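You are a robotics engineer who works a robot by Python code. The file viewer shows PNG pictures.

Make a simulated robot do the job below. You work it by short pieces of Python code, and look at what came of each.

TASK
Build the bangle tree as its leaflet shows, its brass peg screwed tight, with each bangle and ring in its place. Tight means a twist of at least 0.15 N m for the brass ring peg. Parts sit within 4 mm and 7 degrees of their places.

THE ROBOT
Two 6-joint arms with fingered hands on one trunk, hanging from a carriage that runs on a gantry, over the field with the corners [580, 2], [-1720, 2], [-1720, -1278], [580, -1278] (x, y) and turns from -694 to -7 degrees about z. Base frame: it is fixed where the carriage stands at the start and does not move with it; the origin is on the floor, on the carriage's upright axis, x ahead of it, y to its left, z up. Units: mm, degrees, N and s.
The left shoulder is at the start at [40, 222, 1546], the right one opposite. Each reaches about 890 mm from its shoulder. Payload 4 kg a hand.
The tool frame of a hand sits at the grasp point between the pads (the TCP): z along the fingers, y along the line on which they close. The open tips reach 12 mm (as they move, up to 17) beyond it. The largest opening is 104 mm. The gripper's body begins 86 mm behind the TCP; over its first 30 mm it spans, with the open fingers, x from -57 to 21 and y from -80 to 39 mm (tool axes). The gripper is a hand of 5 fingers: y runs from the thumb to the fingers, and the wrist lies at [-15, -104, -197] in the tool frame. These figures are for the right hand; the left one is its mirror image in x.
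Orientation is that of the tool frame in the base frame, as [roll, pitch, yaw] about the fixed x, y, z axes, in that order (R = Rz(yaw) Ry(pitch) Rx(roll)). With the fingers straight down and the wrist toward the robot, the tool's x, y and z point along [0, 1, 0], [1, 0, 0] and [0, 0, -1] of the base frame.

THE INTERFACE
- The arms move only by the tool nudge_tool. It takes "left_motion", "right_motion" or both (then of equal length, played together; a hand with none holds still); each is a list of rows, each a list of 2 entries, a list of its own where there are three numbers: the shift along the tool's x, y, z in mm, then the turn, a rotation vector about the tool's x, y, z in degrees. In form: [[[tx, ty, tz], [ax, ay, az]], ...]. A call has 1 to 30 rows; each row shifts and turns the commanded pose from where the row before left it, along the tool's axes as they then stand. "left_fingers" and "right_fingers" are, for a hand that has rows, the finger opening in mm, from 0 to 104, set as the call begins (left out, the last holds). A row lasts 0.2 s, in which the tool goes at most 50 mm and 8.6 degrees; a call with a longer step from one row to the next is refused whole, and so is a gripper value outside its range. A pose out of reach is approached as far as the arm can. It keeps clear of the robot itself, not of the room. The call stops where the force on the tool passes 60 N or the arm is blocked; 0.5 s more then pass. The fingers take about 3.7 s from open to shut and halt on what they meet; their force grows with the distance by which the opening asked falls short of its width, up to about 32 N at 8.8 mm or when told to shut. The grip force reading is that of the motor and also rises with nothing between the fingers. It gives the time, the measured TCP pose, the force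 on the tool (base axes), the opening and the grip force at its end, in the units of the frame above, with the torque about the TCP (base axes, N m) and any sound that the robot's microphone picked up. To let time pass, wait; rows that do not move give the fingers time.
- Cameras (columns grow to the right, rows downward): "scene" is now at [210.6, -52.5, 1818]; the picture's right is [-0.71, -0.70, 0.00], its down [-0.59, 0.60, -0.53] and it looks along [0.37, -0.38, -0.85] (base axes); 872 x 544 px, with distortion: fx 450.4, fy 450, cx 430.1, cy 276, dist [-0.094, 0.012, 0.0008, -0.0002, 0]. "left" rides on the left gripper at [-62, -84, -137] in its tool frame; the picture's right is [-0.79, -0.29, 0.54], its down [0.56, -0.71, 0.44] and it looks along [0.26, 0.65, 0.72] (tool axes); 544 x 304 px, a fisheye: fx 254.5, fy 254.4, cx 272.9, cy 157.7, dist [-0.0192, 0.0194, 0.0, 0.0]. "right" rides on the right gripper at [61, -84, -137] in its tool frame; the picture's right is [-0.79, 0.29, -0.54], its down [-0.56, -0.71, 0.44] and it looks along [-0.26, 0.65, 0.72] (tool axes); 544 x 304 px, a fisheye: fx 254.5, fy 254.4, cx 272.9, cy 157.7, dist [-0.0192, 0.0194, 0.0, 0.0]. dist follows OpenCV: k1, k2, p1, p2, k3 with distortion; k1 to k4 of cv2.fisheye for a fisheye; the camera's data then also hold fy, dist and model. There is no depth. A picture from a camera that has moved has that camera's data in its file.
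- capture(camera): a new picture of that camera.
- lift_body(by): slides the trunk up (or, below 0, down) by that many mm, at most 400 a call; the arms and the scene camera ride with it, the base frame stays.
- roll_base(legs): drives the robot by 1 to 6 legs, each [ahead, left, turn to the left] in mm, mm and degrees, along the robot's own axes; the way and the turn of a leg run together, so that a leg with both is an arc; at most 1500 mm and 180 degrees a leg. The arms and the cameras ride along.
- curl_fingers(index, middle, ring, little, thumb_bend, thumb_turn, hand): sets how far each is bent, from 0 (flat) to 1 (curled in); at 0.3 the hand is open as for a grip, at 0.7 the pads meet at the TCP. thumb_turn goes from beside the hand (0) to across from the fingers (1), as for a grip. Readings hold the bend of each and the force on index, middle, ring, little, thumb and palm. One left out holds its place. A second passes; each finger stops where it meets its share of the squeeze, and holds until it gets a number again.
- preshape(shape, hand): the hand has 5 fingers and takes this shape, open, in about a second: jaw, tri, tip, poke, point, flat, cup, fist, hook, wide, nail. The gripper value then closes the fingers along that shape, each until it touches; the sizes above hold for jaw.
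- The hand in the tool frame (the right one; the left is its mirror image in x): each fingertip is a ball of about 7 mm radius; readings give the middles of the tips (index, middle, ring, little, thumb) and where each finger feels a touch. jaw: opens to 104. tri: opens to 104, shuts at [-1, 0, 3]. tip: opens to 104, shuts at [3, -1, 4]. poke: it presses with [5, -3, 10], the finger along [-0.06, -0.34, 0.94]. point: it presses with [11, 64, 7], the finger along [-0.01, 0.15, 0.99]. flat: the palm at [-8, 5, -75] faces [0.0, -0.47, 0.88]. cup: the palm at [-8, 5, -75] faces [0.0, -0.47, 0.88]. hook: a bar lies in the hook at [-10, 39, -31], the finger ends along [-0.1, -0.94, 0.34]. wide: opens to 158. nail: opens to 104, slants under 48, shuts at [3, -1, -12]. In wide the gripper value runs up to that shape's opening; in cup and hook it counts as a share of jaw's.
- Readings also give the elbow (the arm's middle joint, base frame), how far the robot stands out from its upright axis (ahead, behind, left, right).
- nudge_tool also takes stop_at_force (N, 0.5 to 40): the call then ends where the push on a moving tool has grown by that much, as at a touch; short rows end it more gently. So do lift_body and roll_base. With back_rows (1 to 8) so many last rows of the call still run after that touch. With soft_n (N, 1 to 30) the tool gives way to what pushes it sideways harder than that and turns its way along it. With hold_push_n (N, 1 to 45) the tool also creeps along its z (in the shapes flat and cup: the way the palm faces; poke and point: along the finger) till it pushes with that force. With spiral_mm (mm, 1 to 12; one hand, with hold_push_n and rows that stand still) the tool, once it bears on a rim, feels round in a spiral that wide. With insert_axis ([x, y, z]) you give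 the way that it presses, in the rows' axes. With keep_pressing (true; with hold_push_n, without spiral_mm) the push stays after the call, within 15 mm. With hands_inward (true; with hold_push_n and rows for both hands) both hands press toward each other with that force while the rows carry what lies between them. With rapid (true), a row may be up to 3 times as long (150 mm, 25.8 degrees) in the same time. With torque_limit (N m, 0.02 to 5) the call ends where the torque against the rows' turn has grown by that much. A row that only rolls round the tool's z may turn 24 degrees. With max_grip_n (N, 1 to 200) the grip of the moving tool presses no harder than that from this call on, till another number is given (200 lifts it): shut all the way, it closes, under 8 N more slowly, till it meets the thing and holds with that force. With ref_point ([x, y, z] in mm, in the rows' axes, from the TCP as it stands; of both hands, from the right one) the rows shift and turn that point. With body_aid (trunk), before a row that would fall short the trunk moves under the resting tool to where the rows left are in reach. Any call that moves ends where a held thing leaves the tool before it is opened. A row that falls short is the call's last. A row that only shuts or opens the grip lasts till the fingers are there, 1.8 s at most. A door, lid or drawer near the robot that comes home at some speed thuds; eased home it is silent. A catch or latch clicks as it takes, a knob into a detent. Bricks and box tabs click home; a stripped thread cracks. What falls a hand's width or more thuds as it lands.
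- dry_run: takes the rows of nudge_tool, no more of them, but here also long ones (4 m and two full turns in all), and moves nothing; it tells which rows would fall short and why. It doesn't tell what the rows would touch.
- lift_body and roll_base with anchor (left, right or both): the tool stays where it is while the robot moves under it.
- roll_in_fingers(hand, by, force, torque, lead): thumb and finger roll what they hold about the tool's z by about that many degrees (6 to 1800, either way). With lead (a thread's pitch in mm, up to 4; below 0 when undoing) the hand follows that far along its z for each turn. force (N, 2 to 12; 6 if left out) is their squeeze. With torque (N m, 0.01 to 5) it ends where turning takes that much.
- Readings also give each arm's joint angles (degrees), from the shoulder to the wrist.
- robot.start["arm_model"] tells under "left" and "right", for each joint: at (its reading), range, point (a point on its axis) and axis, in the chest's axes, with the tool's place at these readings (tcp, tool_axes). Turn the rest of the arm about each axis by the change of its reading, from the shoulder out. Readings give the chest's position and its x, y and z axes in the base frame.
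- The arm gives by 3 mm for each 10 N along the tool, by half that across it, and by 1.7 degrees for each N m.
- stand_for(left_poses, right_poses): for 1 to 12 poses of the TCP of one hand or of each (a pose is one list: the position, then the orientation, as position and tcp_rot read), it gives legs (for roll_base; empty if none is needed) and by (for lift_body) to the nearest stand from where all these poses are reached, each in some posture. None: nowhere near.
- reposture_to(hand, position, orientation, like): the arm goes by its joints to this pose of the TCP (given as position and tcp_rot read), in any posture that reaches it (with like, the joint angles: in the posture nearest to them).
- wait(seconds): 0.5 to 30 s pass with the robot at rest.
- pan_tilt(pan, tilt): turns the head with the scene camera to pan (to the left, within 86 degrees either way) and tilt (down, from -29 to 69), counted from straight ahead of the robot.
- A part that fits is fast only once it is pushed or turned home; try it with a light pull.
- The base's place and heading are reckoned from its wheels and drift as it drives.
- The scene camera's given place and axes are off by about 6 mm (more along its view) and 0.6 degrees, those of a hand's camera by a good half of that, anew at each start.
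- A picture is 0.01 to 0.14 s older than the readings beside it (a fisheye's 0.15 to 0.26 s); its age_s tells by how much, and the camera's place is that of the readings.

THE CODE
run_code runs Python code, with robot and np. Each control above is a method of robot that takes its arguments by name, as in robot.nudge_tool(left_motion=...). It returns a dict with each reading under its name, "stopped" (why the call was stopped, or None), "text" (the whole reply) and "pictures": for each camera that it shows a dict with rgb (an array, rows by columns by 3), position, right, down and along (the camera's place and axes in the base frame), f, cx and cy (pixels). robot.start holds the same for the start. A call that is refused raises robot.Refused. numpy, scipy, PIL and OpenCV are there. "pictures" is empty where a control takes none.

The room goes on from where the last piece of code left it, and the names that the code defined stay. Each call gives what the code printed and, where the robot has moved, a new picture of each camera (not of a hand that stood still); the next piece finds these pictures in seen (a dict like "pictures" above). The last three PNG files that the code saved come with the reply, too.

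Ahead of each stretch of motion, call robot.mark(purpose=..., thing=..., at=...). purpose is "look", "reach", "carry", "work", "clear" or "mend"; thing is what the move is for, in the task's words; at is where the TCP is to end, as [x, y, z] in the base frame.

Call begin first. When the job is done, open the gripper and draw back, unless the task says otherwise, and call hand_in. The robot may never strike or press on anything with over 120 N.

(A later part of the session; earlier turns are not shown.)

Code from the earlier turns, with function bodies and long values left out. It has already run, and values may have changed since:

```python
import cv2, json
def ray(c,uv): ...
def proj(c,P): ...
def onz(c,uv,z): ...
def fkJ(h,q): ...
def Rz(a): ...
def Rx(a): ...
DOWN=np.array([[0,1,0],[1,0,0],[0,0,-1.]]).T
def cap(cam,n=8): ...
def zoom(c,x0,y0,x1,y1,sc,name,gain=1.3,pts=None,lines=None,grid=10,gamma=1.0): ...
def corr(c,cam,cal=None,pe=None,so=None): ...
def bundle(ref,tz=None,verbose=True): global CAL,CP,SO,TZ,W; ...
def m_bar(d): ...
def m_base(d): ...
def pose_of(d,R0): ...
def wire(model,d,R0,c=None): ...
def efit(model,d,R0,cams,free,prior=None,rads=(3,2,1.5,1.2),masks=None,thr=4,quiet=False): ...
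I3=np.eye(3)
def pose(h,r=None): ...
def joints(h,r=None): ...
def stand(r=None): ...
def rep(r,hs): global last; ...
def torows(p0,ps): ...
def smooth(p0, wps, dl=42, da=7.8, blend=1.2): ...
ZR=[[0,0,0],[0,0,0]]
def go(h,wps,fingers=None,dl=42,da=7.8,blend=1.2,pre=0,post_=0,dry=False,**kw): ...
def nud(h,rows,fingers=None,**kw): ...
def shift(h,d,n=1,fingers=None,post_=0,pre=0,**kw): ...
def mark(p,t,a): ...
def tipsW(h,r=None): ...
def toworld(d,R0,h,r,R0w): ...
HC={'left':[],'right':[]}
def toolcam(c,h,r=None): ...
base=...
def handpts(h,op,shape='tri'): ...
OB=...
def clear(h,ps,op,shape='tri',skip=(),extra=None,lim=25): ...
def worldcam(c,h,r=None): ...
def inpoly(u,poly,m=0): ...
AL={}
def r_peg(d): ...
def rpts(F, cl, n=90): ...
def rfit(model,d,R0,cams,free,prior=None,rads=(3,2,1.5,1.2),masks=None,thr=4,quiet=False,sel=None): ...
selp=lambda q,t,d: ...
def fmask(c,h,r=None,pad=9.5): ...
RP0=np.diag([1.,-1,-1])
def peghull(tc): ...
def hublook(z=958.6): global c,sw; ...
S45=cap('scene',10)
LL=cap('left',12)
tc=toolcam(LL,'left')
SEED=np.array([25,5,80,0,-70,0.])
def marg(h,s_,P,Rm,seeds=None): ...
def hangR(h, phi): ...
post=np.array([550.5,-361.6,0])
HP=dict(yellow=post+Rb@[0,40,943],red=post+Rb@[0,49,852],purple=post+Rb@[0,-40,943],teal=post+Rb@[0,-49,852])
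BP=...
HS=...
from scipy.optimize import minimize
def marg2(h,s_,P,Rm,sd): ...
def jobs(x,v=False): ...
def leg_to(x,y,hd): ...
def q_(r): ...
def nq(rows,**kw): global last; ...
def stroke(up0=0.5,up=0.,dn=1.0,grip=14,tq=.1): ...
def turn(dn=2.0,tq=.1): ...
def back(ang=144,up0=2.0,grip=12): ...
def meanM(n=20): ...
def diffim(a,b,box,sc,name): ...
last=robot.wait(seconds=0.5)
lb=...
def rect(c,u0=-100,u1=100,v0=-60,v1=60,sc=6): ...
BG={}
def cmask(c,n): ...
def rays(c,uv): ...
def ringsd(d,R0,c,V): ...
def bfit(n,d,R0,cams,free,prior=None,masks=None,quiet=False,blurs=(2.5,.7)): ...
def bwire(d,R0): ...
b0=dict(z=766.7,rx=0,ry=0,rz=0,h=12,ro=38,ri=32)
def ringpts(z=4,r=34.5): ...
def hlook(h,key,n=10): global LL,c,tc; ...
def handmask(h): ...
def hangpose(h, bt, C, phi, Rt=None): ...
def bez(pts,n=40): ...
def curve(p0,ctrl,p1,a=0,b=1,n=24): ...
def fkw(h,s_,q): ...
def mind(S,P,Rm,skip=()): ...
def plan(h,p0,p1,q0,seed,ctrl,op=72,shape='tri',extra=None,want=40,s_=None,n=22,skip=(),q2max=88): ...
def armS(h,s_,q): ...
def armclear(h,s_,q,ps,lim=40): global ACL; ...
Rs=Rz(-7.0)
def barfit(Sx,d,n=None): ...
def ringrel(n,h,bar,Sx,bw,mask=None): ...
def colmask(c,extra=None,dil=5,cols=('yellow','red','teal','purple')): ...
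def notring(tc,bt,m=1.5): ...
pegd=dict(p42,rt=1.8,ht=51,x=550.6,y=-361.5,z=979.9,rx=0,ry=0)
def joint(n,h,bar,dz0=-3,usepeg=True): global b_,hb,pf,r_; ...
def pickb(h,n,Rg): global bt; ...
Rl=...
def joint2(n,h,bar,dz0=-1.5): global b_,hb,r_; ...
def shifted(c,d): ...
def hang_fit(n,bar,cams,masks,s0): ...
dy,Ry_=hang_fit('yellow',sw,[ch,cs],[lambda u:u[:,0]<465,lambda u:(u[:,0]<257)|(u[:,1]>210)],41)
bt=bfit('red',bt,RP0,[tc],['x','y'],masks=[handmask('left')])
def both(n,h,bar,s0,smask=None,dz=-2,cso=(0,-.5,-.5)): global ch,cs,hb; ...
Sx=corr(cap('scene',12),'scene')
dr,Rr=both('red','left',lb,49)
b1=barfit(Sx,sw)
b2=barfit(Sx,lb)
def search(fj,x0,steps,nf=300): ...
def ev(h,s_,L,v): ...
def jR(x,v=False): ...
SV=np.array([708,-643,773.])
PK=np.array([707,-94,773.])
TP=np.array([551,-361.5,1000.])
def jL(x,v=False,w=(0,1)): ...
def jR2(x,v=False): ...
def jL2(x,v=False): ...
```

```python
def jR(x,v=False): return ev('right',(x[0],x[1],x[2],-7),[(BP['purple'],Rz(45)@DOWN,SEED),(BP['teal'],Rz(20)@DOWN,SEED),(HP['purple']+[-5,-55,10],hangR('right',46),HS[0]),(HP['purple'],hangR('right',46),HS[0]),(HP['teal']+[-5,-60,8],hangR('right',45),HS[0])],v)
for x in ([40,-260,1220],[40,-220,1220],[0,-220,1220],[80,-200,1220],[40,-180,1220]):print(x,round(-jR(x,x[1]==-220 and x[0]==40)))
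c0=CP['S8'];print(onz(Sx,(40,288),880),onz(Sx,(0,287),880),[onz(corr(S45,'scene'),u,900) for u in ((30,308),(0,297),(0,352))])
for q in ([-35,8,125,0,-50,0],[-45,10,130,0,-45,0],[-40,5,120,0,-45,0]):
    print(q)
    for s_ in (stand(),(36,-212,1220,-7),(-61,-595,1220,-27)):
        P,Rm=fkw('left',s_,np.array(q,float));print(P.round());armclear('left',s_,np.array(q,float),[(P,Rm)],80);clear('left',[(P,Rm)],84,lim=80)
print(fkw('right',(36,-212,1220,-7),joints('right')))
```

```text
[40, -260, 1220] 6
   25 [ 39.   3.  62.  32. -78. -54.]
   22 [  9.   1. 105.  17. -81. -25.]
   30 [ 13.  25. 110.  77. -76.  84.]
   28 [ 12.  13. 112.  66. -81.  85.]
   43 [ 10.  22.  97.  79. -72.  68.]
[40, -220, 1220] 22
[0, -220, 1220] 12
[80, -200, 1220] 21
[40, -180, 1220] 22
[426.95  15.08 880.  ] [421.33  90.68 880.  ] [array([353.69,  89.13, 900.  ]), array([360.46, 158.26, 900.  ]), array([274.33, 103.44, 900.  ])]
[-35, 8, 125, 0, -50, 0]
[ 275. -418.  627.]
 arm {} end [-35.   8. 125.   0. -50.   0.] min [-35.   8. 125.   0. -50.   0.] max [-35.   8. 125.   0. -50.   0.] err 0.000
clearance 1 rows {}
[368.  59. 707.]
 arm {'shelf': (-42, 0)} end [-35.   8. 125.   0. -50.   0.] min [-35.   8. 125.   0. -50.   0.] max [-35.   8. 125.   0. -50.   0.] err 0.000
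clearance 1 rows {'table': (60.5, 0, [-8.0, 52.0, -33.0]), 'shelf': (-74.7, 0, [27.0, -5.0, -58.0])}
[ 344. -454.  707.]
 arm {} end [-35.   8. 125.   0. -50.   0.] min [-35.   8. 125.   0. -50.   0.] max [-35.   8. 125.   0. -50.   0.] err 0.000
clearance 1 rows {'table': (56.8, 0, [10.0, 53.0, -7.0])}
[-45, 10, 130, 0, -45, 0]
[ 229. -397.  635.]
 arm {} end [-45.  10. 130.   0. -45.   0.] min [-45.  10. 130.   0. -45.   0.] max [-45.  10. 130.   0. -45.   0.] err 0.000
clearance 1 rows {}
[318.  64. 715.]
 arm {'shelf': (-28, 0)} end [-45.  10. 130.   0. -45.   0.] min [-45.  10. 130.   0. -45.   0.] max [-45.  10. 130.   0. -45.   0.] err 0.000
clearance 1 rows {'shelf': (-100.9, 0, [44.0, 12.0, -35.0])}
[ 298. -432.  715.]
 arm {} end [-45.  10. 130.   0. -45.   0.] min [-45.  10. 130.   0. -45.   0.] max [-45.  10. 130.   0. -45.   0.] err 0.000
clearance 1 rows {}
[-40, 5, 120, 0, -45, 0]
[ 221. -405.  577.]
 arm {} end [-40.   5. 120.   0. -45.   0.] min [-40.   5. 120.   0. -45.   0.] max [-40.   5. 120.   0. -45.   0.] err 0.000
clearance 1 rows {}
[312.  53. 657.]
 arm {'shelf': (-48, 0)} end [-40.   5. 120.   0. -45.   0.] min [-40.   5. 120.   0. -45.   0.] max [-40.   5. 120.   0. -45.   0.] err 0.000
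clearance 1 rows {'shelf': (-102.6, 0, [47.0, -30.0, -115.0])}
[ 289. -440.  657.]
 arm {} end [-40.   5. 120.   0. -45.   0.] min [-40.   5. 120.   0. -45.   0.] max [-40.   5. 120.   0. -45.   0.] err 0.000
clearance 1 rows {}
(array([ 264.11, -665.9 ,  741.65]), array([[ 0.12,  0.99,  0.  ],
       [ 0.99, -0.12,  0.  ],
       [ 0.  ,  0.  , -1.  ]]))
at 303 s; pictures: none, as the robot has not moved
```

```python
OB['books']=(np.array([250.,200,895]),I3,np.array([115,115,20.]))
for z in (1270,1330):
    f=lambda x,v=False:jL(np.r_[x[:2],z,x[2:]],v);search(f,[-30,-600,-27,8,40,0],[40,40,5,10,10,20],300)
for x in ([60,-210,1270],[80,-210,1270],[100,-200,1330]):print(x,round(-jR(x)))
for q in ([-25,8,130,45,-75,20],[-25,8,130,60,-75,30],[-20,8,130,70,-80,40]):
    print(q)
    for s_ in (stand(),(66,-212,1280,-7),(-30,-600,1280,-27)):
        P,Rm=fkw('left',s_,np.array(q,float));print(P.round(),Rm[:,2]);armclear('left',s_,np.array(q,float),[(P,Rm)],100);clear('left',[(P,Rm)],84,lim=100)
```

```text
[ -32. -583.  -24.    6.   38.    9.] 7.2
   7 [ 44.  -6.  32. -33. -48.  49.]
   7 [ 32.  39.  32.   9. -43.  42.]
   10 [   4.   44.  130.   21. -100.   52.]
   7 [  11.   50.  133.   30. -108.   55.]
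[ -19. -570.  -30.    0.   34.   27.] 4.8
   5 [ 40.  -2.  28. -35. -42.  57.]
   5 [ 22.  41.  28.  16. -32.  42.]
   11 [  -7.   41.  129.    6. -104.   72.]
   5 [  -5.   53.  135.   19. -110.   80.]
[60, -210, 1270] 23
[80, -210, 1270] 27
[100, -200, 1330] 23
[-25, 8, 130, 45, -75, 20]
[ 197. -575.  685.] [-0.53 -0.52 -0.67]
 arm {} end [-25.   8. 130.  45. -75.  20.] min [-25.   8. 130.  45. -75.  20.] max [-25.   8. 130.  45. -75.  20.] err 0.000
clearance 1 rows {}
[ 378. -115.  825.] [-0.33 -0.67 -0.67]
 arm {'shelf': (10, 0), 'books': (-4, 0)} end [-25.   8. 130.  45. -75.  20.] min [-25.   8. 130.  45. -75.  20.] max [-25.   8. 130.  45. -75.  20.] err 0.000
clearance 1 rows {'table': (46.7, 0, [10.0, 53.0, -7.0]), 'shelf': (-8.1, 0, [47.0, -30.0, -115.0]), 'books': (10.0, 0, [15.0, -104.0, -197.0])}
[ 296. -615.  825.] [-0.53 -0.52 -0.67]
 arm {} end [-25.   8. 130.  45. -75.  20.] min [-25.   8. 130.  45. -75.  20.] max [-25.   8. 130.  45. -75.  20.] err 0.000
clearance 1 rows {'table': (96.6, 0, [47.0, 35.0, -68.0])}
[-25, 8, 130, 60, -75, 30]
[ 167. -614.  723.] [-0.65 -0.66 -0.38]
 arm {} end [-25.   8. 130.  60. -75.  30.] min [-25.   8. 130.  60. -75.  30.] max [-25.   8. 130.  60. -75.  30.] err 0.000
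clearance 1 rows {}
[ 362. -162.  863.] [-0.4  -0.84 -0.38]
 arm {'shelf': (10, 0), 'books': (-7, 0)} end [-25.   8. 130.  60. -75.  30.] min [-25.   8. 130.  60. -75.  30.] max [-25.   8. 130.  60. -75.  30.] err 0.000
clearance 1 rows {'table': (74.6, 0, [47.0, 35.0, -68.0]), 'shelf': (11.3, 0, [15.0, -71.0, -153.0]), 'books': (8.9, 0, [15.0, -104.0, -197.0])}
[ 266. -654.  863.] [-0.66 -0.65 -0.38]
 arm {} end [-25.   8. 130.  60. -75.  30.] min [-25.   8. 130.  60. -75.  30.] max [-25.   8. 130.  60. -75.  30.] err 0.000
clearance 1 rows {}
[-20, 8, 130, 70, -80, 40]
[ 164. -642.  772.] [-0.74 -0.66 -0.17]
 arm {} end [-20.   8. 130.  70. -80.  40.] min [-20.   8. 130.  70. -80.  40.] max [-20.   8. 130.  70. -80.  40.] err 0.000
clearance 1 rows {}
[ 369. -188.  911.] [-0.47 -0.87 -0.17]
 arm {'shelf': (7, 0), 'books': (-8, 0)} end [-20.   8. 130.  70. -80.  40.] min [-20.   8. 130.  70. -80.  40.] max [-20.   8. 130.  70. -80.  40.] err 0.000
clearance 1 rows {'table': (99.5, 0, [47.0, 35.0, -68.0]), 'shelf': (36.8, 0, [15.0, -71.0, -153.0]), 'books': (27.6, 0, [15.0, -104.0, -197.0])}
[ 262. -681.  911.] [-0.74 -0.65 -0.17]
 arm {} end [-20.   8. 130.  70. -80.  40.] min [-20.   8. 130.  70. -80.  40.] max [-20.   8. 130.  70. -80.  40.] err 0.000
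clearance 1 rows {}
at 303 s; pictures: none, as the robot has not moved
```

```python
P0,R0_=pose('left');Pw=P0+Rl@[0,75,12];print(Pw)
def drivepath(a,b,n=8):
    th=b[3]-a[3];v=Rz(-a[3]-th/2)@np.array([b[0]-a[0],b[1]-a[1],0])/np.sinc(th/360)
    return [(*(np.array(a[:3])+Rz(a[3]+th*t/2)@v*t*np.sinc(th*t/360)),a[3]+th*t) for t in np.linspace(0,1,n)]
sA=(*stand()[:2],1300,stand()[3]);sR=(76,-212,1300,-6.8);sL=(-61,-595,1300,-27)
q=joints('left')
for s_ in drivepath(sA,sR,5)+drivepath(sR,sL,4)[1:]:
    print(np.round(s_),end='');q=armclear('left',s_,q,[(Pw+[0,0,160],R0_)],90)
    clear('right',[fkw('right',s_,joints('right'))],104,'jaw',lim=90)
print(-jR([76,-212,1300],True))
```

```text
[ 562.88 -232.88  862.4 ]
[-129. -562. 1300.  -27.] arm {} end [ 12.  67.  53. 129. -74.  42.] min [ 12.  67.  53. 129. -74.  42.] max [ 12.  67.  53. 129. -74.  42.] err 0.000
clearance 1 rows {}
[ -66. -482. 1300.  -22.] arm {} end [ -5.  71.  86. 134. -50.  51.] min [ -5.  71.  86. 134. -50.  51.] max [ -5.  71.  86. 134. -50.  51.] err 0.000
clearance 1 rows {}
[ -11. -396. 1300.  -17.] arm {} end [ -4.  57. 109. 102. -46.  77.] min [ -4.  57. 109. 102. -46.  77.] max [ -4.  57. 109. 102. -46.  77.] err 0.000
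clearance 1 rows {}
[  36. -306. 1300.  -12.] arm {'shelf': (55, 0), 'books': (28, 0)} end [  3.  27. 120.  70. -67.  90.] min [  3.  27. 120.  70. -67.  90.] max [  3.  27. 120.  70. -67.  90.] err 0.000
clearance 1 rows {}
[  76. -212. 1300.   -7.] arm {'shelf': (47, 0), 'books': (89, 0)} end [  6.  -9. 122.  44. -88.  81.] min [  6.  -9. 122.  44. -88.  81.] max [  6.  -9. 122.  44. -88.  81.] err 0.000
clearance 1 rows {}
[  45. -345. 1300.  -14.] arm {'books': (77, 0)} end [ -5.  44. 122.  82. -52.  90.] min [ -5.  44. 122.  82. -52.  90.] max [ -5.  44. 122.  82. -52.  90.] err 0.000
clearance 1 rows {}
[  -0. -473. 1300.  -20.] arm {} end [-29.  91.  93. 164. -38.  23.] min [-29.  91.  93. 164. -38.  23.] max [-29.  91.  93. 164. -38.  23.] err 0.200
clearance 1 rows {}
[ -61. -595. 1300.  -27.] arm {} end [-26.  86.  58. 164. -67.  21.] min [-26.  86.  58. 164. -67.  21.] max [-26.  86.  58. 164. -67.  21.] err 0.185
clearance 1 rows {}
   23 [ 33.   4.  58.  35. -70. -60.]
   26 [  1.   3. 100.  20. -68. -28.]
   34 [  4.  26. 106.  80. -70.  73.]
   32 [  3.  15. 108.  69. -73.  74.]
   41 [  5.  22.  89.  83. -68.  54.]
22.626499205853737
at 303 s; pictures: none, as the robot has not moved
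```

```python
sA=(*stand()[:2],1320,stand()[3]);sR=(86,-210,1320,-6.8);sL=(-61,-595,1320,-27);print(-jR([86,-210,1320]))
for q in ([-10,0,130,65,-80,40],[-15,0,130,60,-80,35],[-10,-3,128,70,-85,40]):
    q=np.array(q,float);print(q,fkJ('left',q)[0].round(),fkw('left',stand(),q)[0].round());ma=mh=999
    for s_ in drivepath(sA,sR,10)+drivepath(sR,sL,10):
        S=armS('left',s_,q);ma=min(ma,mind(S,np.zeros(3),I3));mh=min(mh,mind(handpts('left',84),*fkw('left',s_,q)))
    print(' arm',round(ma),'hand',round(mh))
qT=np.array([-12,0,129,65,-80,40.]);pT=fkw('left',stand(),qT)
pa=(P0+Rl@[0,62,12],R0_)
wps=[(P0+Rl@[0,18,1],R0_,18),pa]+plan('left',pa,pT,joints('left'),qT,[(430,-190,870),(300,-400,850)],op=84);go('left',wps,dry=True)
```

```text
21.693057101554157
[-10.   0. 130.  65. -80.  40.] [ 370.   36. -308.] [ 218. -697.  832.]
 arm 36 hand 17
[-15.   0. 130.  60. -80.  35.] [ 347.   47. -353.] [ 202. -676.  787.]
 arm 40 hand 31
[-10.  -3. 128.  70. -85.  40.] [ 349.   12. -305.] [ 188. -708.  836.]
 arm 38 hand 34
 arm {'shelf': (26, 1), 'red': (45, 19)} end [-12.  -0. 129.  65. -80.  40.] min [-12.  -0.  57.  65. -87.  37.] max [  8.  78. 129. 140. -70.  44.] err 0.000
clearance 34 rows {'table': (32.4, 0, [47.0, 35.0, -68.0]), 'base': (37.3, 0, [10.0, 49.0, 4.0]), 'lbar': (38.9, 3, [-8.0, 49.0, 4.0]), 'shelf': (39.2, 1, [15.0, -104.0, -197.0]), 'red': (38.6, 6, [-8.0, 49.0, 4.0])}
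[[562.0, -246.0, 862.0], [475.0, -241.0, 877.0], [419.0, -289.0, 872.0], [377.0, -358.0, 855.0], [344.0, -438.0, 837.0], [310.0, -519.0, 824.0], [272.0, -595.0, 815.0], [226.0, -668.0, 812.0]]
19 every row is in reach
left fingertips at the last pose, as now bent (base frame): [[241.0, -725.0, 813.0], [239.0, -719.0, 794.0], [236.0, -638.0, 803.0], [237.0, -626.0, 790.0], [169.0, -661.0, 829.0]]
at 303 s; pictures: scene
```

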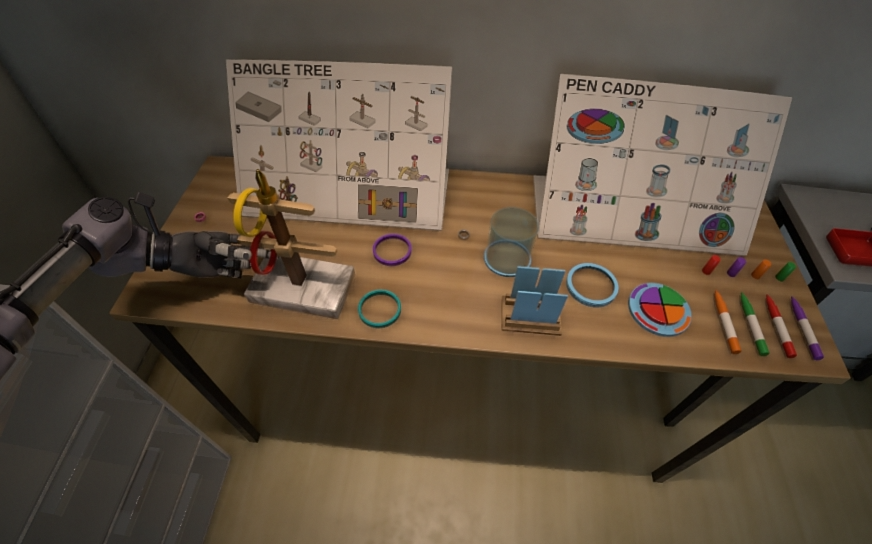

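```python
sR=(76,-210,1320,-6.8);qT=np.array([-12,-2,128,68,-87,40.]);ma=mh=999
for s_ in drivepath(sA,sR,12)+drivepath(sR,sL,12):
    ma=min(ma,mind(armS('left',s_,qT),np.zeros(3),I3));mh=min(mh,mind(handpts('left',84),*fkw('left',s_,qT)))
print(ma,mh,-jR(sR[:3]))
pT=fkw('left',stand(),qT)
wps=[(P0+Rl@[0,18,1],R0_,18),pa]+plan('left',pa,pT,joints('left'),qT,[(430,-190,870),(300,-400,850)],op=84)
if ACL>18 and ma>28 and mh>35:
    mark('clear','red bangle',pT[0])
    r=go('left',wps,post_=1);S70=corr(cap('scene',16),'scene');AL['S70']=S70
    if not r['stopped']:
        mark('reach','purple bangle',(655.5,-509,773))
        rep(robot.lift_body(by=180),[])
        lg=leg_to(sR[0]+3.5,sR[1]+2,-7.3);print(lg)
        rep(robot.roll_base(legs=[lg]),['left','right']);print(stand(),last['robot x, y, heading'])
        rep(robot.pan_tilt(pan=-12,tilt=62),[])
```

```text
37.91188214580835 52.540154852516395 19.091412234449184
 arm {'shelf': (28, 1), 'table': (41, 21), 'red': (44, 20)} end [-12.  -2. 128.  68. -87.  40.] min [-12.  -2.  57.  68. -89.  39.] max [  8.  77. 128. 139. -72.  46.] err 0.000
clearance 35 rows {'table': (32.3, 0, [47.0, 35.0, -68.0]), 'base': (37.0, 0, [10.0, 49.0, 4.0]), 'lbar': (38.4, 3, [-8.0, 49.0, 4.0]), 'shelf': (40.3, 0, [15.0, -104.0, -197.0]), 'red': (38.3, 6, [-8.0, 49.0, 4.0]), 'yellow': (44.8, 15, [-61.0, -86.0, -137.0])}
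[[562.0, -246.0, 862.0], [475.0, -242.0, 878.0], [420.0, -290.0, 873.0], [376.0, -362.0, 855.0], [335.0, -444.0, 834.0], [292.0, -528.0, 818.0], [248.0, -604.0, 809.0], [198.0, -673.0, 809.0]]
t 307.3 stopped: None
  left [176.3, -691.0, 815.0] [-107.3, 69.8, 113.7] F [0.1, 0.0, 0.2] M [0.01, 0.01, -0.01] open 83.9 grip 0.1 [0.0, 0.0, 0.1, 0.1, 0.1, 0.0] 
   tips [[-10.4, 48.3, 3.7], [9.4, 47.6, 3.9], [26.4, -6.8, -55.0], [41.7, -9.9, -62.4], [0.9, -48.7, 3.8]] q [-12.0, -1.6, 0.0, 128.5, 68.4, -87.2, 40.8]
   | left joints allow a turn about the tool's z of: [120.0, -30.0]
t 309.9 stopped: None
[93.9, 399.0, 19.8]
t 312.8 stopped: None
  left [404.6, -228.2, 994.0] [-107.3, 69.8, 133.3] F [0.7, 0.3, -0.4] M [0.01, 0.0, 0.01] open 83.9 grip 0.1 [0.1, 0.0, 0.0, 0.0, 0.0, 0.1] 
   tips [[-10.4, 48.3, 3.7], [9.4, 47.6, 3.9], [26.4, -6.8, -55.0], [41.7, -9.9, -62.4], [0.9, -48.7, 3.8]] q [-12.0, -1.6, 0.0, 128.4, 68.5, -87.2, 40.8]
  right [302.9, -663.9, 842.5] [-180.0, 0.0, 83.3] F [0.0, -0.1, -0.7] M [-0.04, 0.02, -0.03] open 103.7 grip 0.0 [0.0, 0.0, 0.1, 0.1, 0.0, 0.0] 
   tips [[10.6, 58.0, 2.6], [-10.6, 59.6, 4.1], [-31.5, 58.7, -0.1], [-55.0, 54.6, -17.9], [-0.5, -58.9, 1.3]] q [-55.9, 62.0, 0.0, 120.0, -5.4, -28.7, 66.6]
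(74.1, -211.2, 1319.4, np.float64(-6.753349446017133)) [73.8, -209.8, -7.0]
t 314.3 stopped: None
at 314 s; pictures: scene, right, left
```

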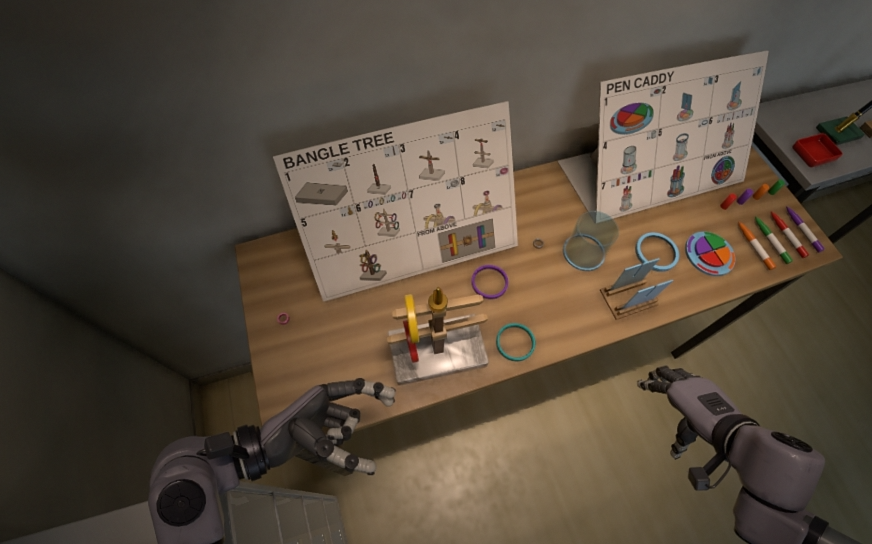

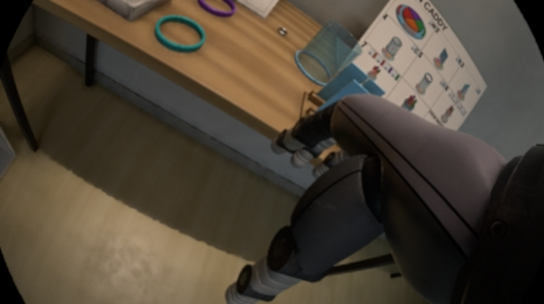

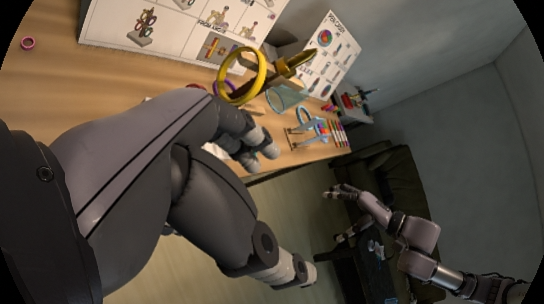

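```python
S71=corr(cap('scene',16),'scene');AL['S71']=S71
for k in ('S70','S71'):
    c=AL[k];print(k)
    efit(m_base,base,I3,[c],['x','y','rz'],rads=(4,2.5,1.5,1.2,1),masks=[colmask(c,dil=3)])
    for n in ('teal','purple'):bfit(n,dict(BG[n],z=767.5),I3,[c],['x','y'])
    rfit(r_peg,pegd,I3,[c],['x','y'],sel=selp,rads=(3,2,1.5,1))
c=S71;zoom(c,370,260,540,395,7,'a.png',gamma=.7,lines=wire(m_base,base,I3,c)+wire(m_bar,lb,I3,c)+wire(m_bar,sw,I3,c)+bwire(dr,Rr)+bwire(dy,Ry_))
zoom(c,370,260,540,395,7,'b.png',gamma=.7)
hlook('right','R71');print(len(HC['right']));bfit('teal',dict(BG['teal'],z=767.5),I3,[c],['x','y'])
zoom(c,80,0,380,130,4,'c.png',gain=1.8,gamma=.7,lines=bwire(BG['teal'],I3)+bwire(BG['purple'],I3)+wire(m_base,base,I3,c))
```

```text
S70
{'x': 550.91, 'y': -360.22, 'rz': -5.95} n [162] mad 0.24
teal {'x': 519.62, 'y': -506.5} rms 0.064
purple {'x': 655.41, 'y': -508.36} rms 0.053
{'x': 551.17, 'y': -357.71} n [210] mad 0.22
S71
{'x': 549.34, 'y': -360.57, 'rz': -6.32} n [185] mad 0.28
teal {'x': 518.02, 'y': -507.24} rms 0.049
purple {'x': 654.05, 'y': -509.05} rms 0.064
{'x': 550.63, 'y': -357.54} n [207] mad 0.23
2
teal {'x': 520.69, 'y': -508.82} rms 0.105
at 314 s; pictures: a.png, b.png, c.png
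```

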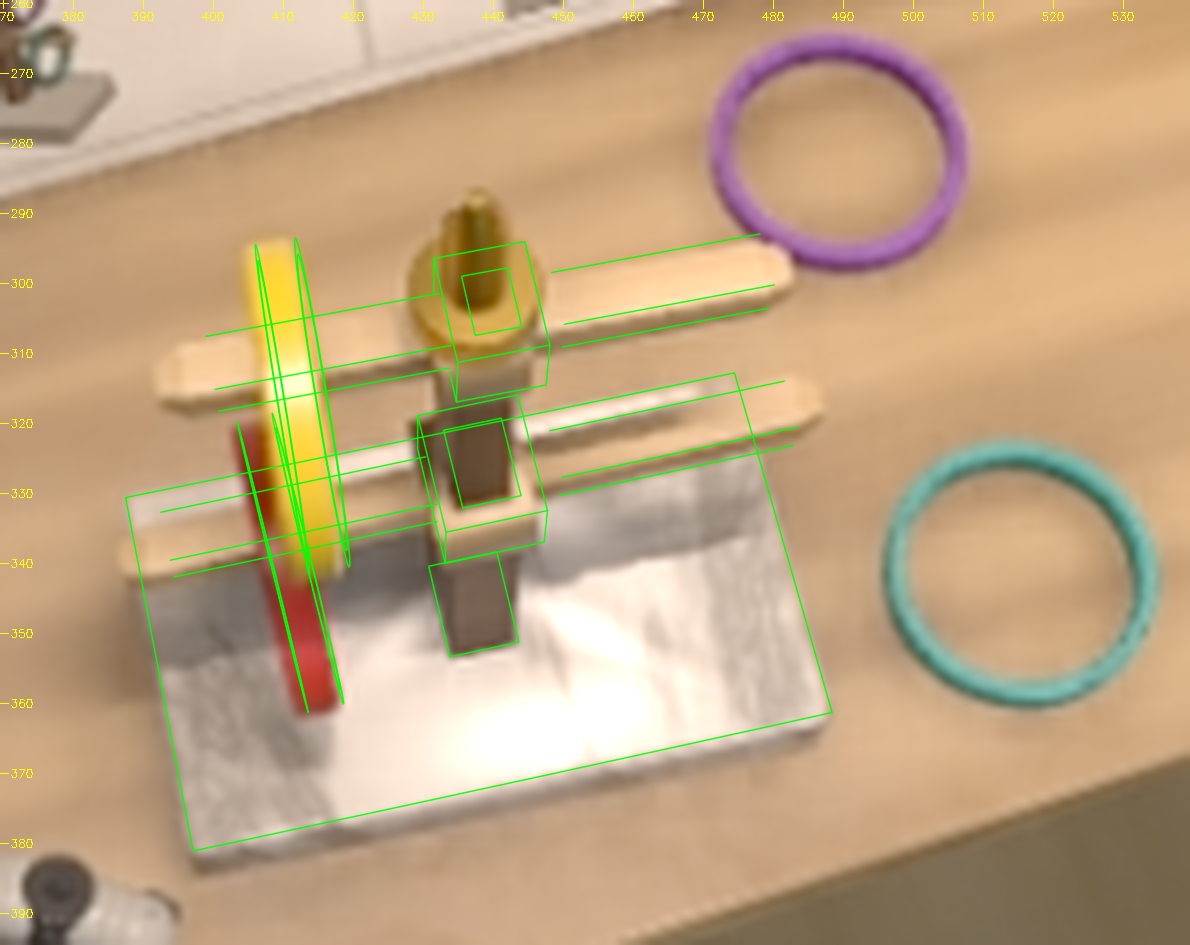

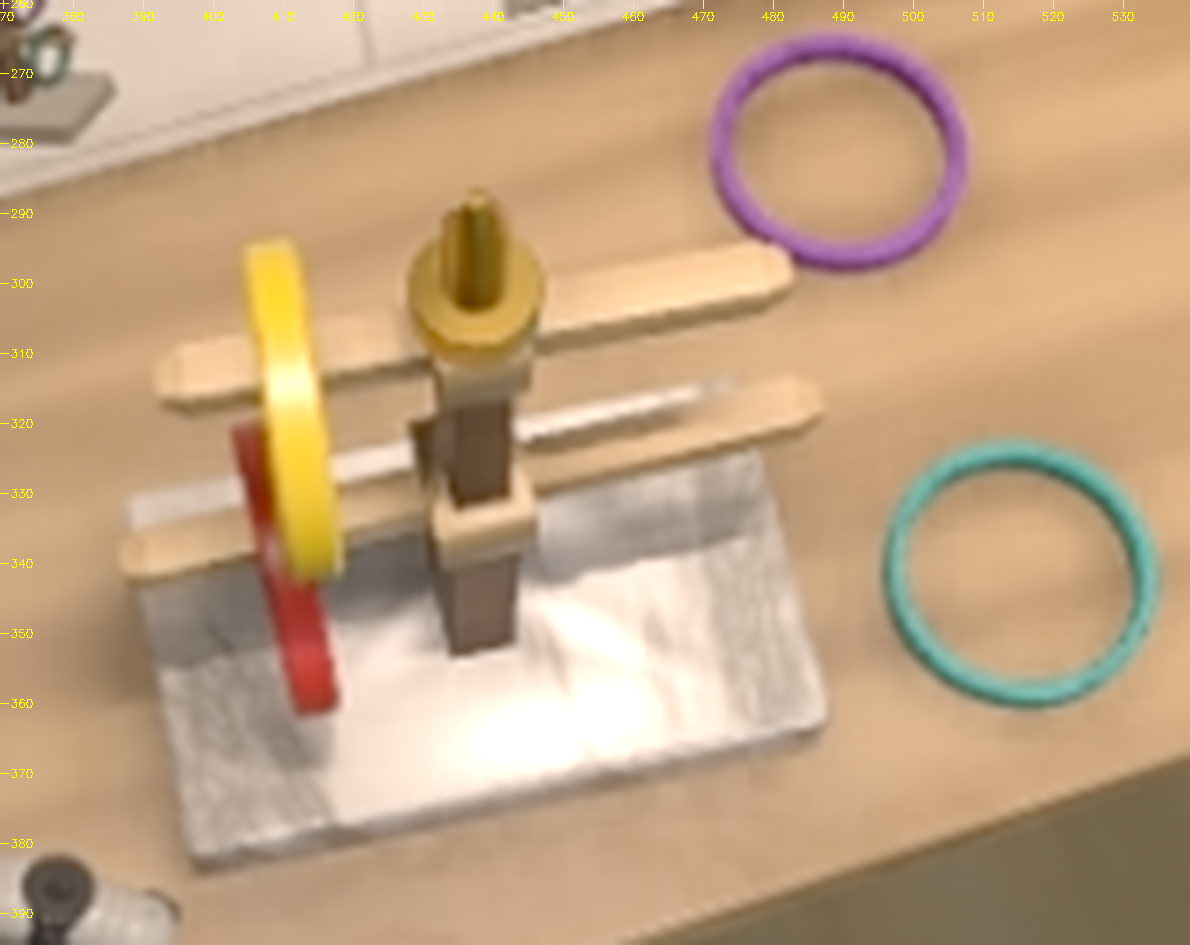

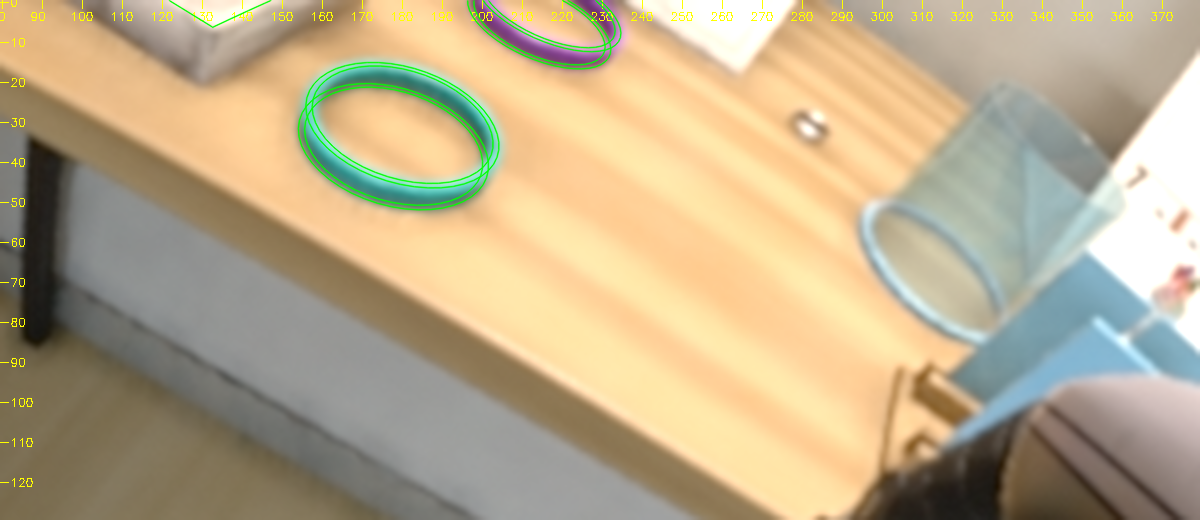

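```python
Rg=Rz(48)@DOWN@Rx(-0.6);Pp=np.array([654.8,-509,773])
p0=pose('right');wps=plan('right',p0,(Pp+[0,0,42],Rg),joints('right'),SEED,[(420,-620,860),(600,-560,860)],op=100)
clear('right',[(Pp+[0,0,z],Rg) for z in (30,15,0)],86,skip=('table',),lim=40)
txt=robot.dry_run(right_motion=torows(p0,smooth(p0,wps+[(Pp,Rg)])))['text'];print(txt)
if ACL>25 and 'every row' in txt:
    rep(robot.preshape(shape='tri',hand='right'),[])
    go('right',wps,fingers=84,post_=2)
    hlook('right','R72');BG['purple']=bfit('purple',dict(b0,x=654.8,y=-509,z=767.5),I3,[c],['x','y'],masks=[handmask('right')])
    zoom(c,150,120,350,304,5,'a.png',gain=1.8,gamma=.7,lines=bwire(BG['purple'],I3),pts=tipsW('right'))
```

```text
arm {} end [ 33.   5.  62.  37. -75. -60.] min [-55.   5.  62.  -4. -75. -60.] max [ 33.  61. 123.  37. -29.  64.] err 0.000
clearance 21 rows {'table': (40.2, 17, [-0.0, -57.0, 2.0]), 'leaflet': (28.9, 20, [-10.0, 57.0, 4.0])}
[[303.0, -664.0, 843.0], [338.0, -656.0, 849.0], [379.0, -643.0, 846.0], [429.0, -624.0, 838.0], [484.0, -600.0, 829.0], [540.0, -574.0, 821.0], [593.0, -547.0, 815.0], [640.0, -519.0, 814.0]]
clearance 3 rows {'leaflet': (13.2, 2, [-10.0, 54.0, -7.0])}
every row is in reach
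right fingertips at the last pose, as now bent (base frame): [[685.0, -459.0, 770.0], [702.0, -472.0, 769.0], [717.0, -486.0, 773.0], [732.0, -505.0, 791.0], [615.0, -553.0, 769.0]]
t 315.2 stopped: None
t 318.5 stopped: None
  right [655.3, -509.6, 814.8] [179.3, 0.2, 138.1] F [-0.7, -0.3, -0.5] M [-0.02, 0.01, 0.01] open 85.8 grip 0.1 [0.0, 0.1, 0.0, 0.1, 0.0, 0.0] 
   tips [[10.2, 49.1, 4.1], [-9.5, 48.6, 4.1], [-25.9, -6.6, -54.6], [-41.1, -9.6, -60.9], [-0.2, -50.4, 3.3]] q [33.4, 5.3, 0.0, 60.8, 36.7, -74.4, -60.7]
   | left_mean force: [0.05, 0.05, 0.19]
   | right_mean force: [0.06, 0.14, -0.04]
   | right joints allow a turn about the tool's z of: [150.0, -20.0]
purple {'x': 656.24, 'y': -512.43} rms 0.136
at 319 s; pictures: scene, right, a.png
```

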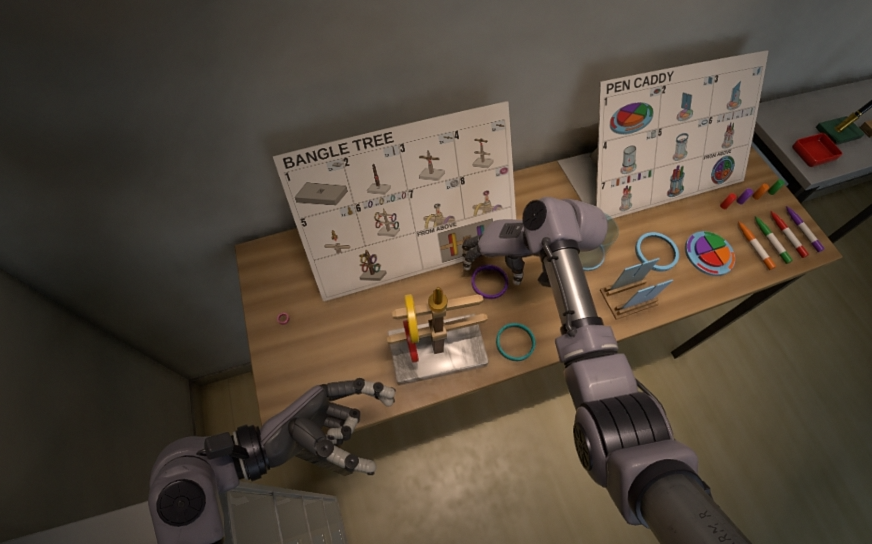

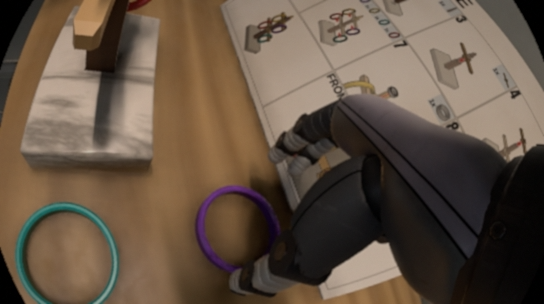

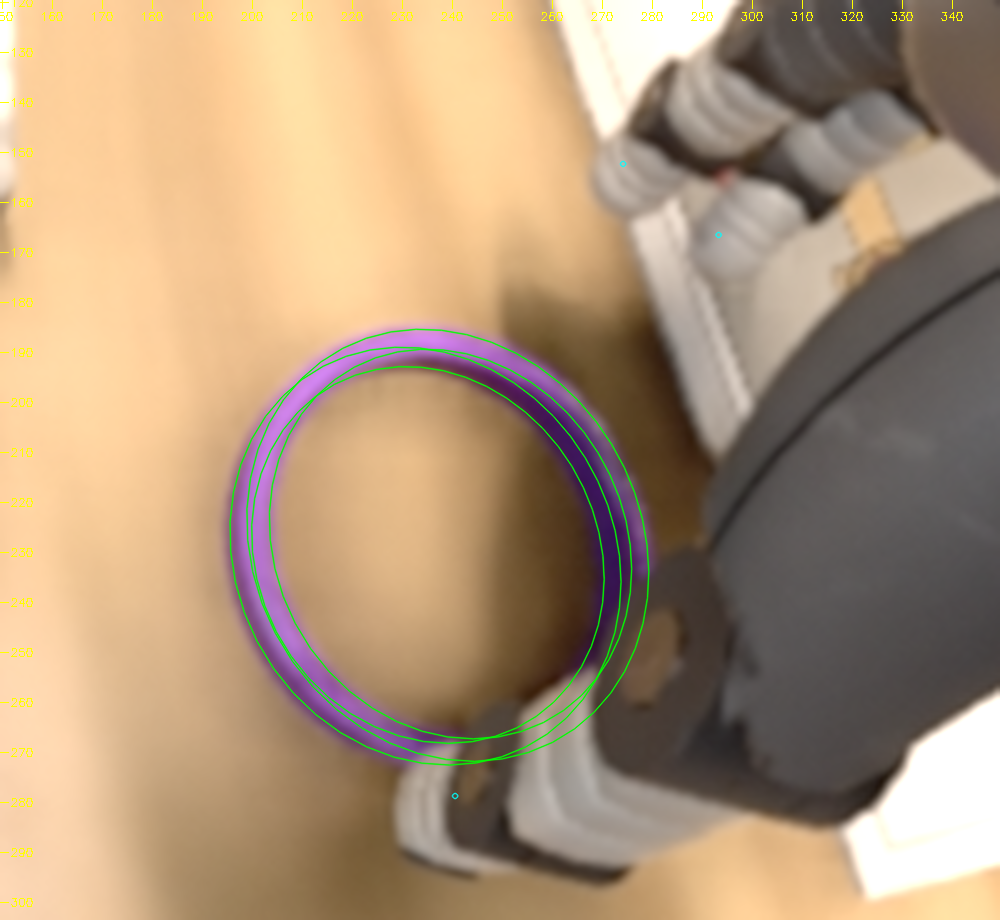

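```python
def hlook(h,key,n=10):
    global LL,c,tc
    LL=cap(h,n);c=worldcam(LL,h);tc=toolcam(LL,h)
    if h=='right':
        for k in (c,tc):k['position']=k['position']-(1.0*k['right']+2.0*k['down'])
    AL[key]=c;return c
hlook('right','R72');BG['purple']=bfit('purple',BG['purple'],I3,[c],['x','y'],masks=[handmask('right')])
def pickb(h,n,Rg,grip=4):
    global bt
    sg=1 if h=='left' else -1
    Pk=np.array([BG[n]['x'],BG[n]['y'],773])-Rg@[0.5*sg,-.5,0]
    go(h,[(Pk+[0,0,9],Rg)],dl=20)
    r=shift(h,(0,0,-14),n=7,stop_at_force=2)
    if not 769<r[h+'_position'][2]<777: print('unexpected height');return False
    nud(h,[[[0,0,-.8],[0,0,0]]]+[ZR]*5,fingers=0,max_grip_n=grip)
    mark('carry',n+' bangle',HP[n])
    shift(h,(0,0,30),n=3,post_=2);hlook(h,'H'+n)
    bt=bfit(n,dict(b0,x=0,y=0,z=5.0),RP0,[tc],['x','y','rx','ry'],masks=[handmask(h)])
    zoom(tc,195,120,355,304,5,'a.png',gain=1.7,gamma=.7,lines=bwire(bt,RP0));return True
if np.hypot(BG['purple']['x']-654.5,BG['purple']['y']+509.3)<2.5: pickb('right','purple',Rg)
```

```text
purple {'x': 655.71, 'y': -510.23} rms 0.136
t 319.6 stopped: None
  right [655.1, -508.4, 781.1] [179.2, 0.2, 138.1] F [0.1, -0.3, -0.1] M [-0.01, -0.03, 0.02] open 85.8 grip 0.1 [0.1, 0.0, 0.1, 0.0, 0.0, 0.1] 
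   tips [[10.2, 49.1, 4.1], [-9.5, 48.6, 4.1], [-25.9, -6.6, -54.6], [-41.1, -9.6, -60.9], [-0.2, -50.4, 3.3]] q [35.4, 5.1, 0.0, 51.5, 38.0, -68.6, -65.4]
   | right joints allow a turn about the tool's z of: [140.0, -20.0]
t 321.5 stopped: stopped in row 7 (right hand): the force on the tool changed by as much as was asked; the commanded pose now lies on the row's line, as far along as the tool got
  right [656.8, -508.6, 772.3] [179.2, 0.2, 138.1] F [-0.1, 1.0, 1.7] M [0.03, -0.01, 0.04] open 85.8 grip 0.0 [0.1, 0.7, 0.0, 0.0, 0.2, 0.0] 
   tips [[10.2, 49.1, 4.1], [-9.5, 48.6, 4.1], [-25.9, -6.6, -54.6], [-41.1, -9.6, -60.9], [-0.2, -50.4, 3.3]] q [36.1, 5.0, 0.0, 48.6, 38.4, -66.9, -66.9]
   | right_touch: [-, [-9.2, 50.2, 12.1], -, -, -]
   | right joints allow a turn about the tool's z of: [130.0, -10.0]
   | stopped in row 7 (right hand): the force on the tool changed by as much as was asked; the commanded pose now lies on the row's line, as far along as the tool got
t 323.8 stopped: None
  right [655.6, -509.9, 772.3] [179.3, 0.2, 138.1] F [0.7, 0.3, -0.4] M [0.0, 0.01, 0.01] open 67.1 grip 3.7 [1.9, 1.8, 0.0, 0.0, 3.9, 0.1] 
   tips [[9.2, 38.7, 4.3], [-10.4, 39.1, 4.2], [-26.8, -6.4, -62.9], [-41.8, -8.9, -67.9], [-0.7, -44.0, 3.4]] q [36.1, 5.1, 0.0, 48.6, 38.5, -66.9, -66.9]
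   | left_mean force: [0.07, 0.02, 0.24]
   | right_mean force: [0.27, 0.01, -0.24]
   | right_touch: [[9.4, 34.3, 4.0], [-8.5, 34.4, 3.9], -, -, [-0.1, -37.4, 2.5]]
   | right joints allow a turn about the tool's z of: [130.0, -10.0]
t 326.0 stopped: None
  right [655.4, -508.7, 803.0] [179.5, -0.4, 138.1] F [-0.8, -0.8, 0.0] M [0.0, 0.01, 0.01] open 68.9 grip 4.1 [1.9, 1.7, 0.0, 0.0, 3.7, 0.1] 
   tips [[9.2, 38.7, 4.3], [-10.4, 39.1, 4.2], [-26.8, -6.4, -62.9], [-41.8, -8.9, -67.9], [0.6, -45.6, 2.2]] q [34.4, 5.2, 0.0, 57.2, 37.1, -72.6, -62.1]
   | left_mean force: [0.0, -0.08, 0.15]
   | right_mean force: [-0.04, -0.1, -0.1]
   | right_touch: [[8.9, 34.5, 4.3], [-7.4, 32.4, 4.5], -, -, [0.8, -39.3, 3.0]]
   | right joints allow a turn about the tool's z of: [140.0, -20.0]
purple {'x': 0.89, 'y': -2.85, 'rx': 0.22, 'ry': 3.1} rms 0.123
at 326 s; pictures: scene, right, a.png
```

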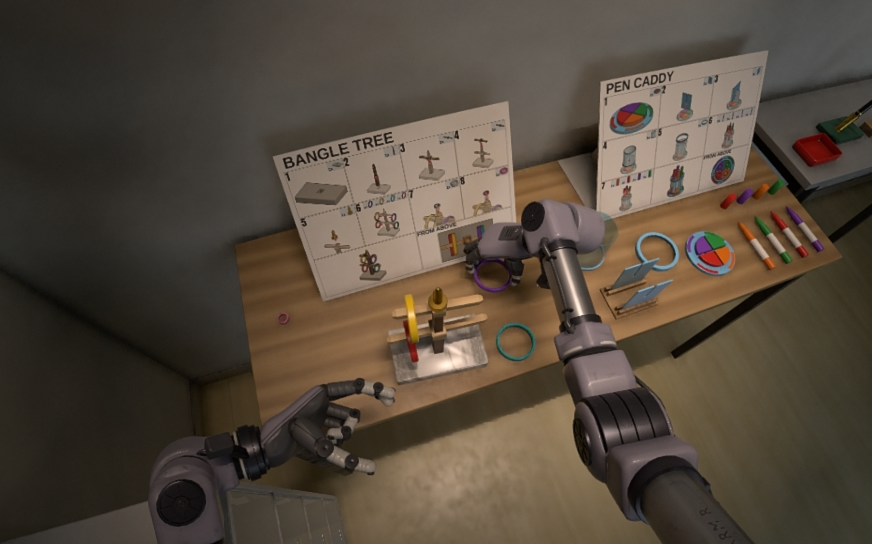

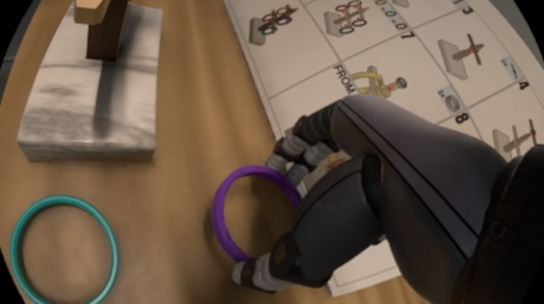

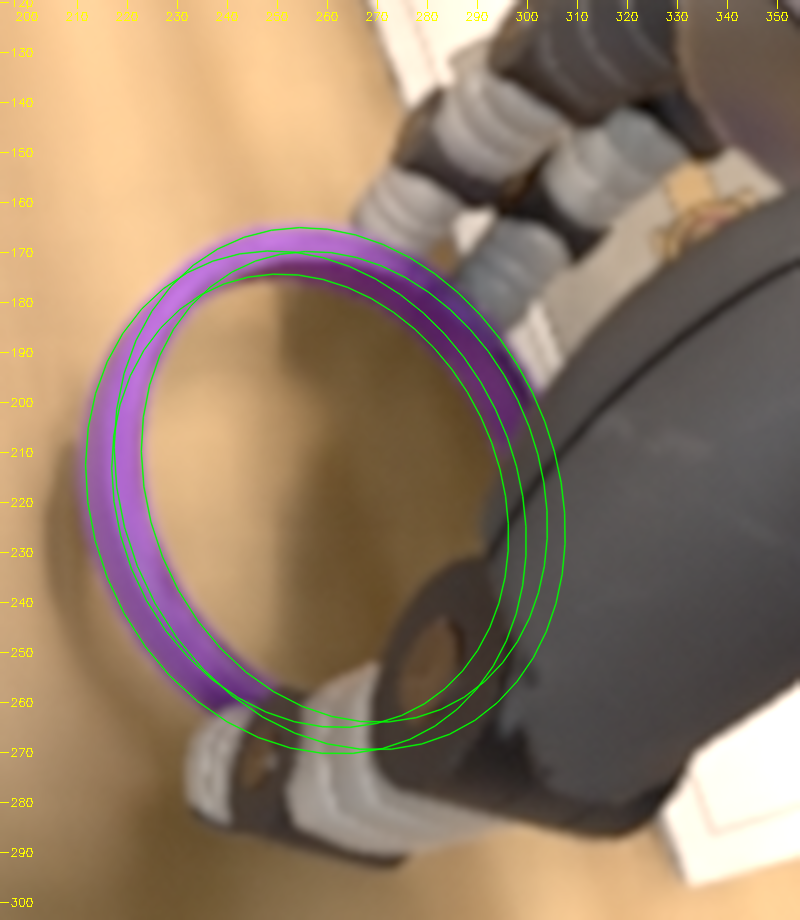

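```python
bt.update(x=0,y=-2.6,rx=.5,ry=.8)
post=np.array([550.3,-358.6,0])
p0=pose('right');p1=hangpose('right',bt,post+Rs@[0,-93,954],46,Rs)
wps=plan('right',p0,p1,joints('right'),HS[0],[(640,-530,880),(560,-530,950)],extra=ringpts())
txt=robot.dry_run(right_motion=torows(p0,smooth(p0,wps+[hangpose('right',bt,post+Rs@[0,-39,943],46,Rs)])))['text'];print(txt)
def treefit():
    global sw,lb,pegd
    cm=colmask(Sx,dil=3,cols=('red','teal','purple'));ys=lambda u:ringsd(dy,Ry_,Sx,ray(Sx,u))>2
    pegd=rfit(r_peg,pegd,I3,[Sx],['x','y'],sel=selp,rads=(3,2,1.5,1));ph=cv2.convexHull(proj(Sx,rpts(r_peg(pegd),np.array([0,100,100.]))[0]+pose_of(pegd,I3)[0]).astype(np.float32))[:,0]
    sw=efit(m_bar,dict(sw,y=pegd['y']),I3,[Sx],['x','y','rz'],rads=(2,1.5,1.2,1),masks=[lambda u:cm(u)&ys(u)&~inpoly(u,ph,-1.5)])
    lb=efit(m_bar,dict(lb,y=(pegd['y']-360.6)/2),I3,[Sx],['x','y','rz'],rads=(2,1.5,1.2,1),masks=[lambda u:cm(u)&ys(u)])
if ACL>25 and 'every row' in txt:
    go('right',wps,post_=2)
    hlook('right','R73');Sx=corr(cap('scene',12),'scene');treefit()
    bw=toworld(bt,RP0,'right',last,I3);P_,R_=pose_of(bw,I3)
    d=bfit('purple',dict(b0,x=P_[0],y=P_[1],z=P_[2]),R_,[Sx],['y','z','rx','rz']);P2,R2=pose_of(d,R_);pb,Rbb=pose_of(sw,I3);print(P2-P_,Rbb.T@(P2-pb)-[0,0,sw['z1']-31.1],np.degrees(Rbb.T@R2[:,2]))
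    zoom(c,110,90,330,304,5,'a.png',gain=1.7,gamma=.7,lines=bwire(bw,I3)+wire(m_bar,sw,I3,c)+wire(m_bar,lb,I3,c))
    zoom(Sx,380,240,560,380,6,'b.png',gamma=.7,lines=bwire(d,R_)+wire(m_bar,sw,I3,Sx)+wire(m_bar,lb,I3,Sx))
```

```text
arm {} end [  3.  25. 104.  79. -69.  70.] min [  3.   5.  59.  38. -81. -60.] max [ 34.  25. 104.  79. -69.  70.] err 0.000
clearance 33 rows {'table': (32.2, 0, [-10.0, 43.0, 4.0]), 'leaflet': (32.2, 0, [-10.0, 43.0, 4.0]), 'lbar': (28.6, 32, [-10.0, 43.0, 4.0]), 'sbar': (21.2, 32, [17.0, -30.0, 4.0])}
[[655.0, -509.0, 803.0], [639.0, -506.0, 824.0], [623.0, -502.0, 845.0], [607.0, -498.0, 867.0], [591.0, -494.0, 889.0], [574.0, -488.0, 910.0], [559.0, -479.0, 930.0], [544.0, -463.0, 947.0]]
every row is in reach
right fingertips at the last pose, as now bent (base frame): [[580.0, -403.0, 918.0], [567.0, -401.0, 905.0], [516.0, -461.0, 927.0], [502.0, -466.0, 919.0], [516.0, -395.0, 972.0]]
t 330.0 stopped: None
  right [540.1, -454.7, 951.4] [-91.6, -44.2, -6.0] F [-0.2, 0.0, -1.0] M [-0.01, 0.0, 0.0] open 66.3 grip 4.0 [1.9, 1.8, 0.0, 0.0, 3.8, 0.0] 
   tips [[9.2, 38.7, 4.3], [-10.4, 39.1, 4.2], [-26.8, -6.4, -62.9], [-41.8, -8.9, -67.9], [0.1, -43.7, 2.4]] q [2.9, 24.8, 0.0, 104.2, 78.2, -68.6, 70.3]
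   | left_mean force: [0.16, -0.21, -0.22]
   | right_mean force: [0.06, 0.41, -0.51]
   | right_touch: [[9.1, 33.5, 4.3], [-7.6, 32.4, 3.7], -, -, [1.2, -37.9, 3.4]]
   | right joints allow a turn about the tool's z of: [60.0, -120.0]
{'x': 550.25, 'y': -357.58} n [216] mad 0.22
{'x': 549.65, 'y': -357.29, 'rz': -7.29} n [115] mad 0.12
{'x': 549.67, 'y': -358.7, 'rz': -4.55} n [179] mad 0.13
purple {'y': -450.37, 'z': 951.53, 'rx': 0.39, 'rz': -2.54} rms 0.248
[ 0.   -0.89 -1.64] [  1.18 -93.69   7.52] [ -2.58 -57.24  -0.15]
at 330 s; pictures: scene, right, a.png, b.png
```

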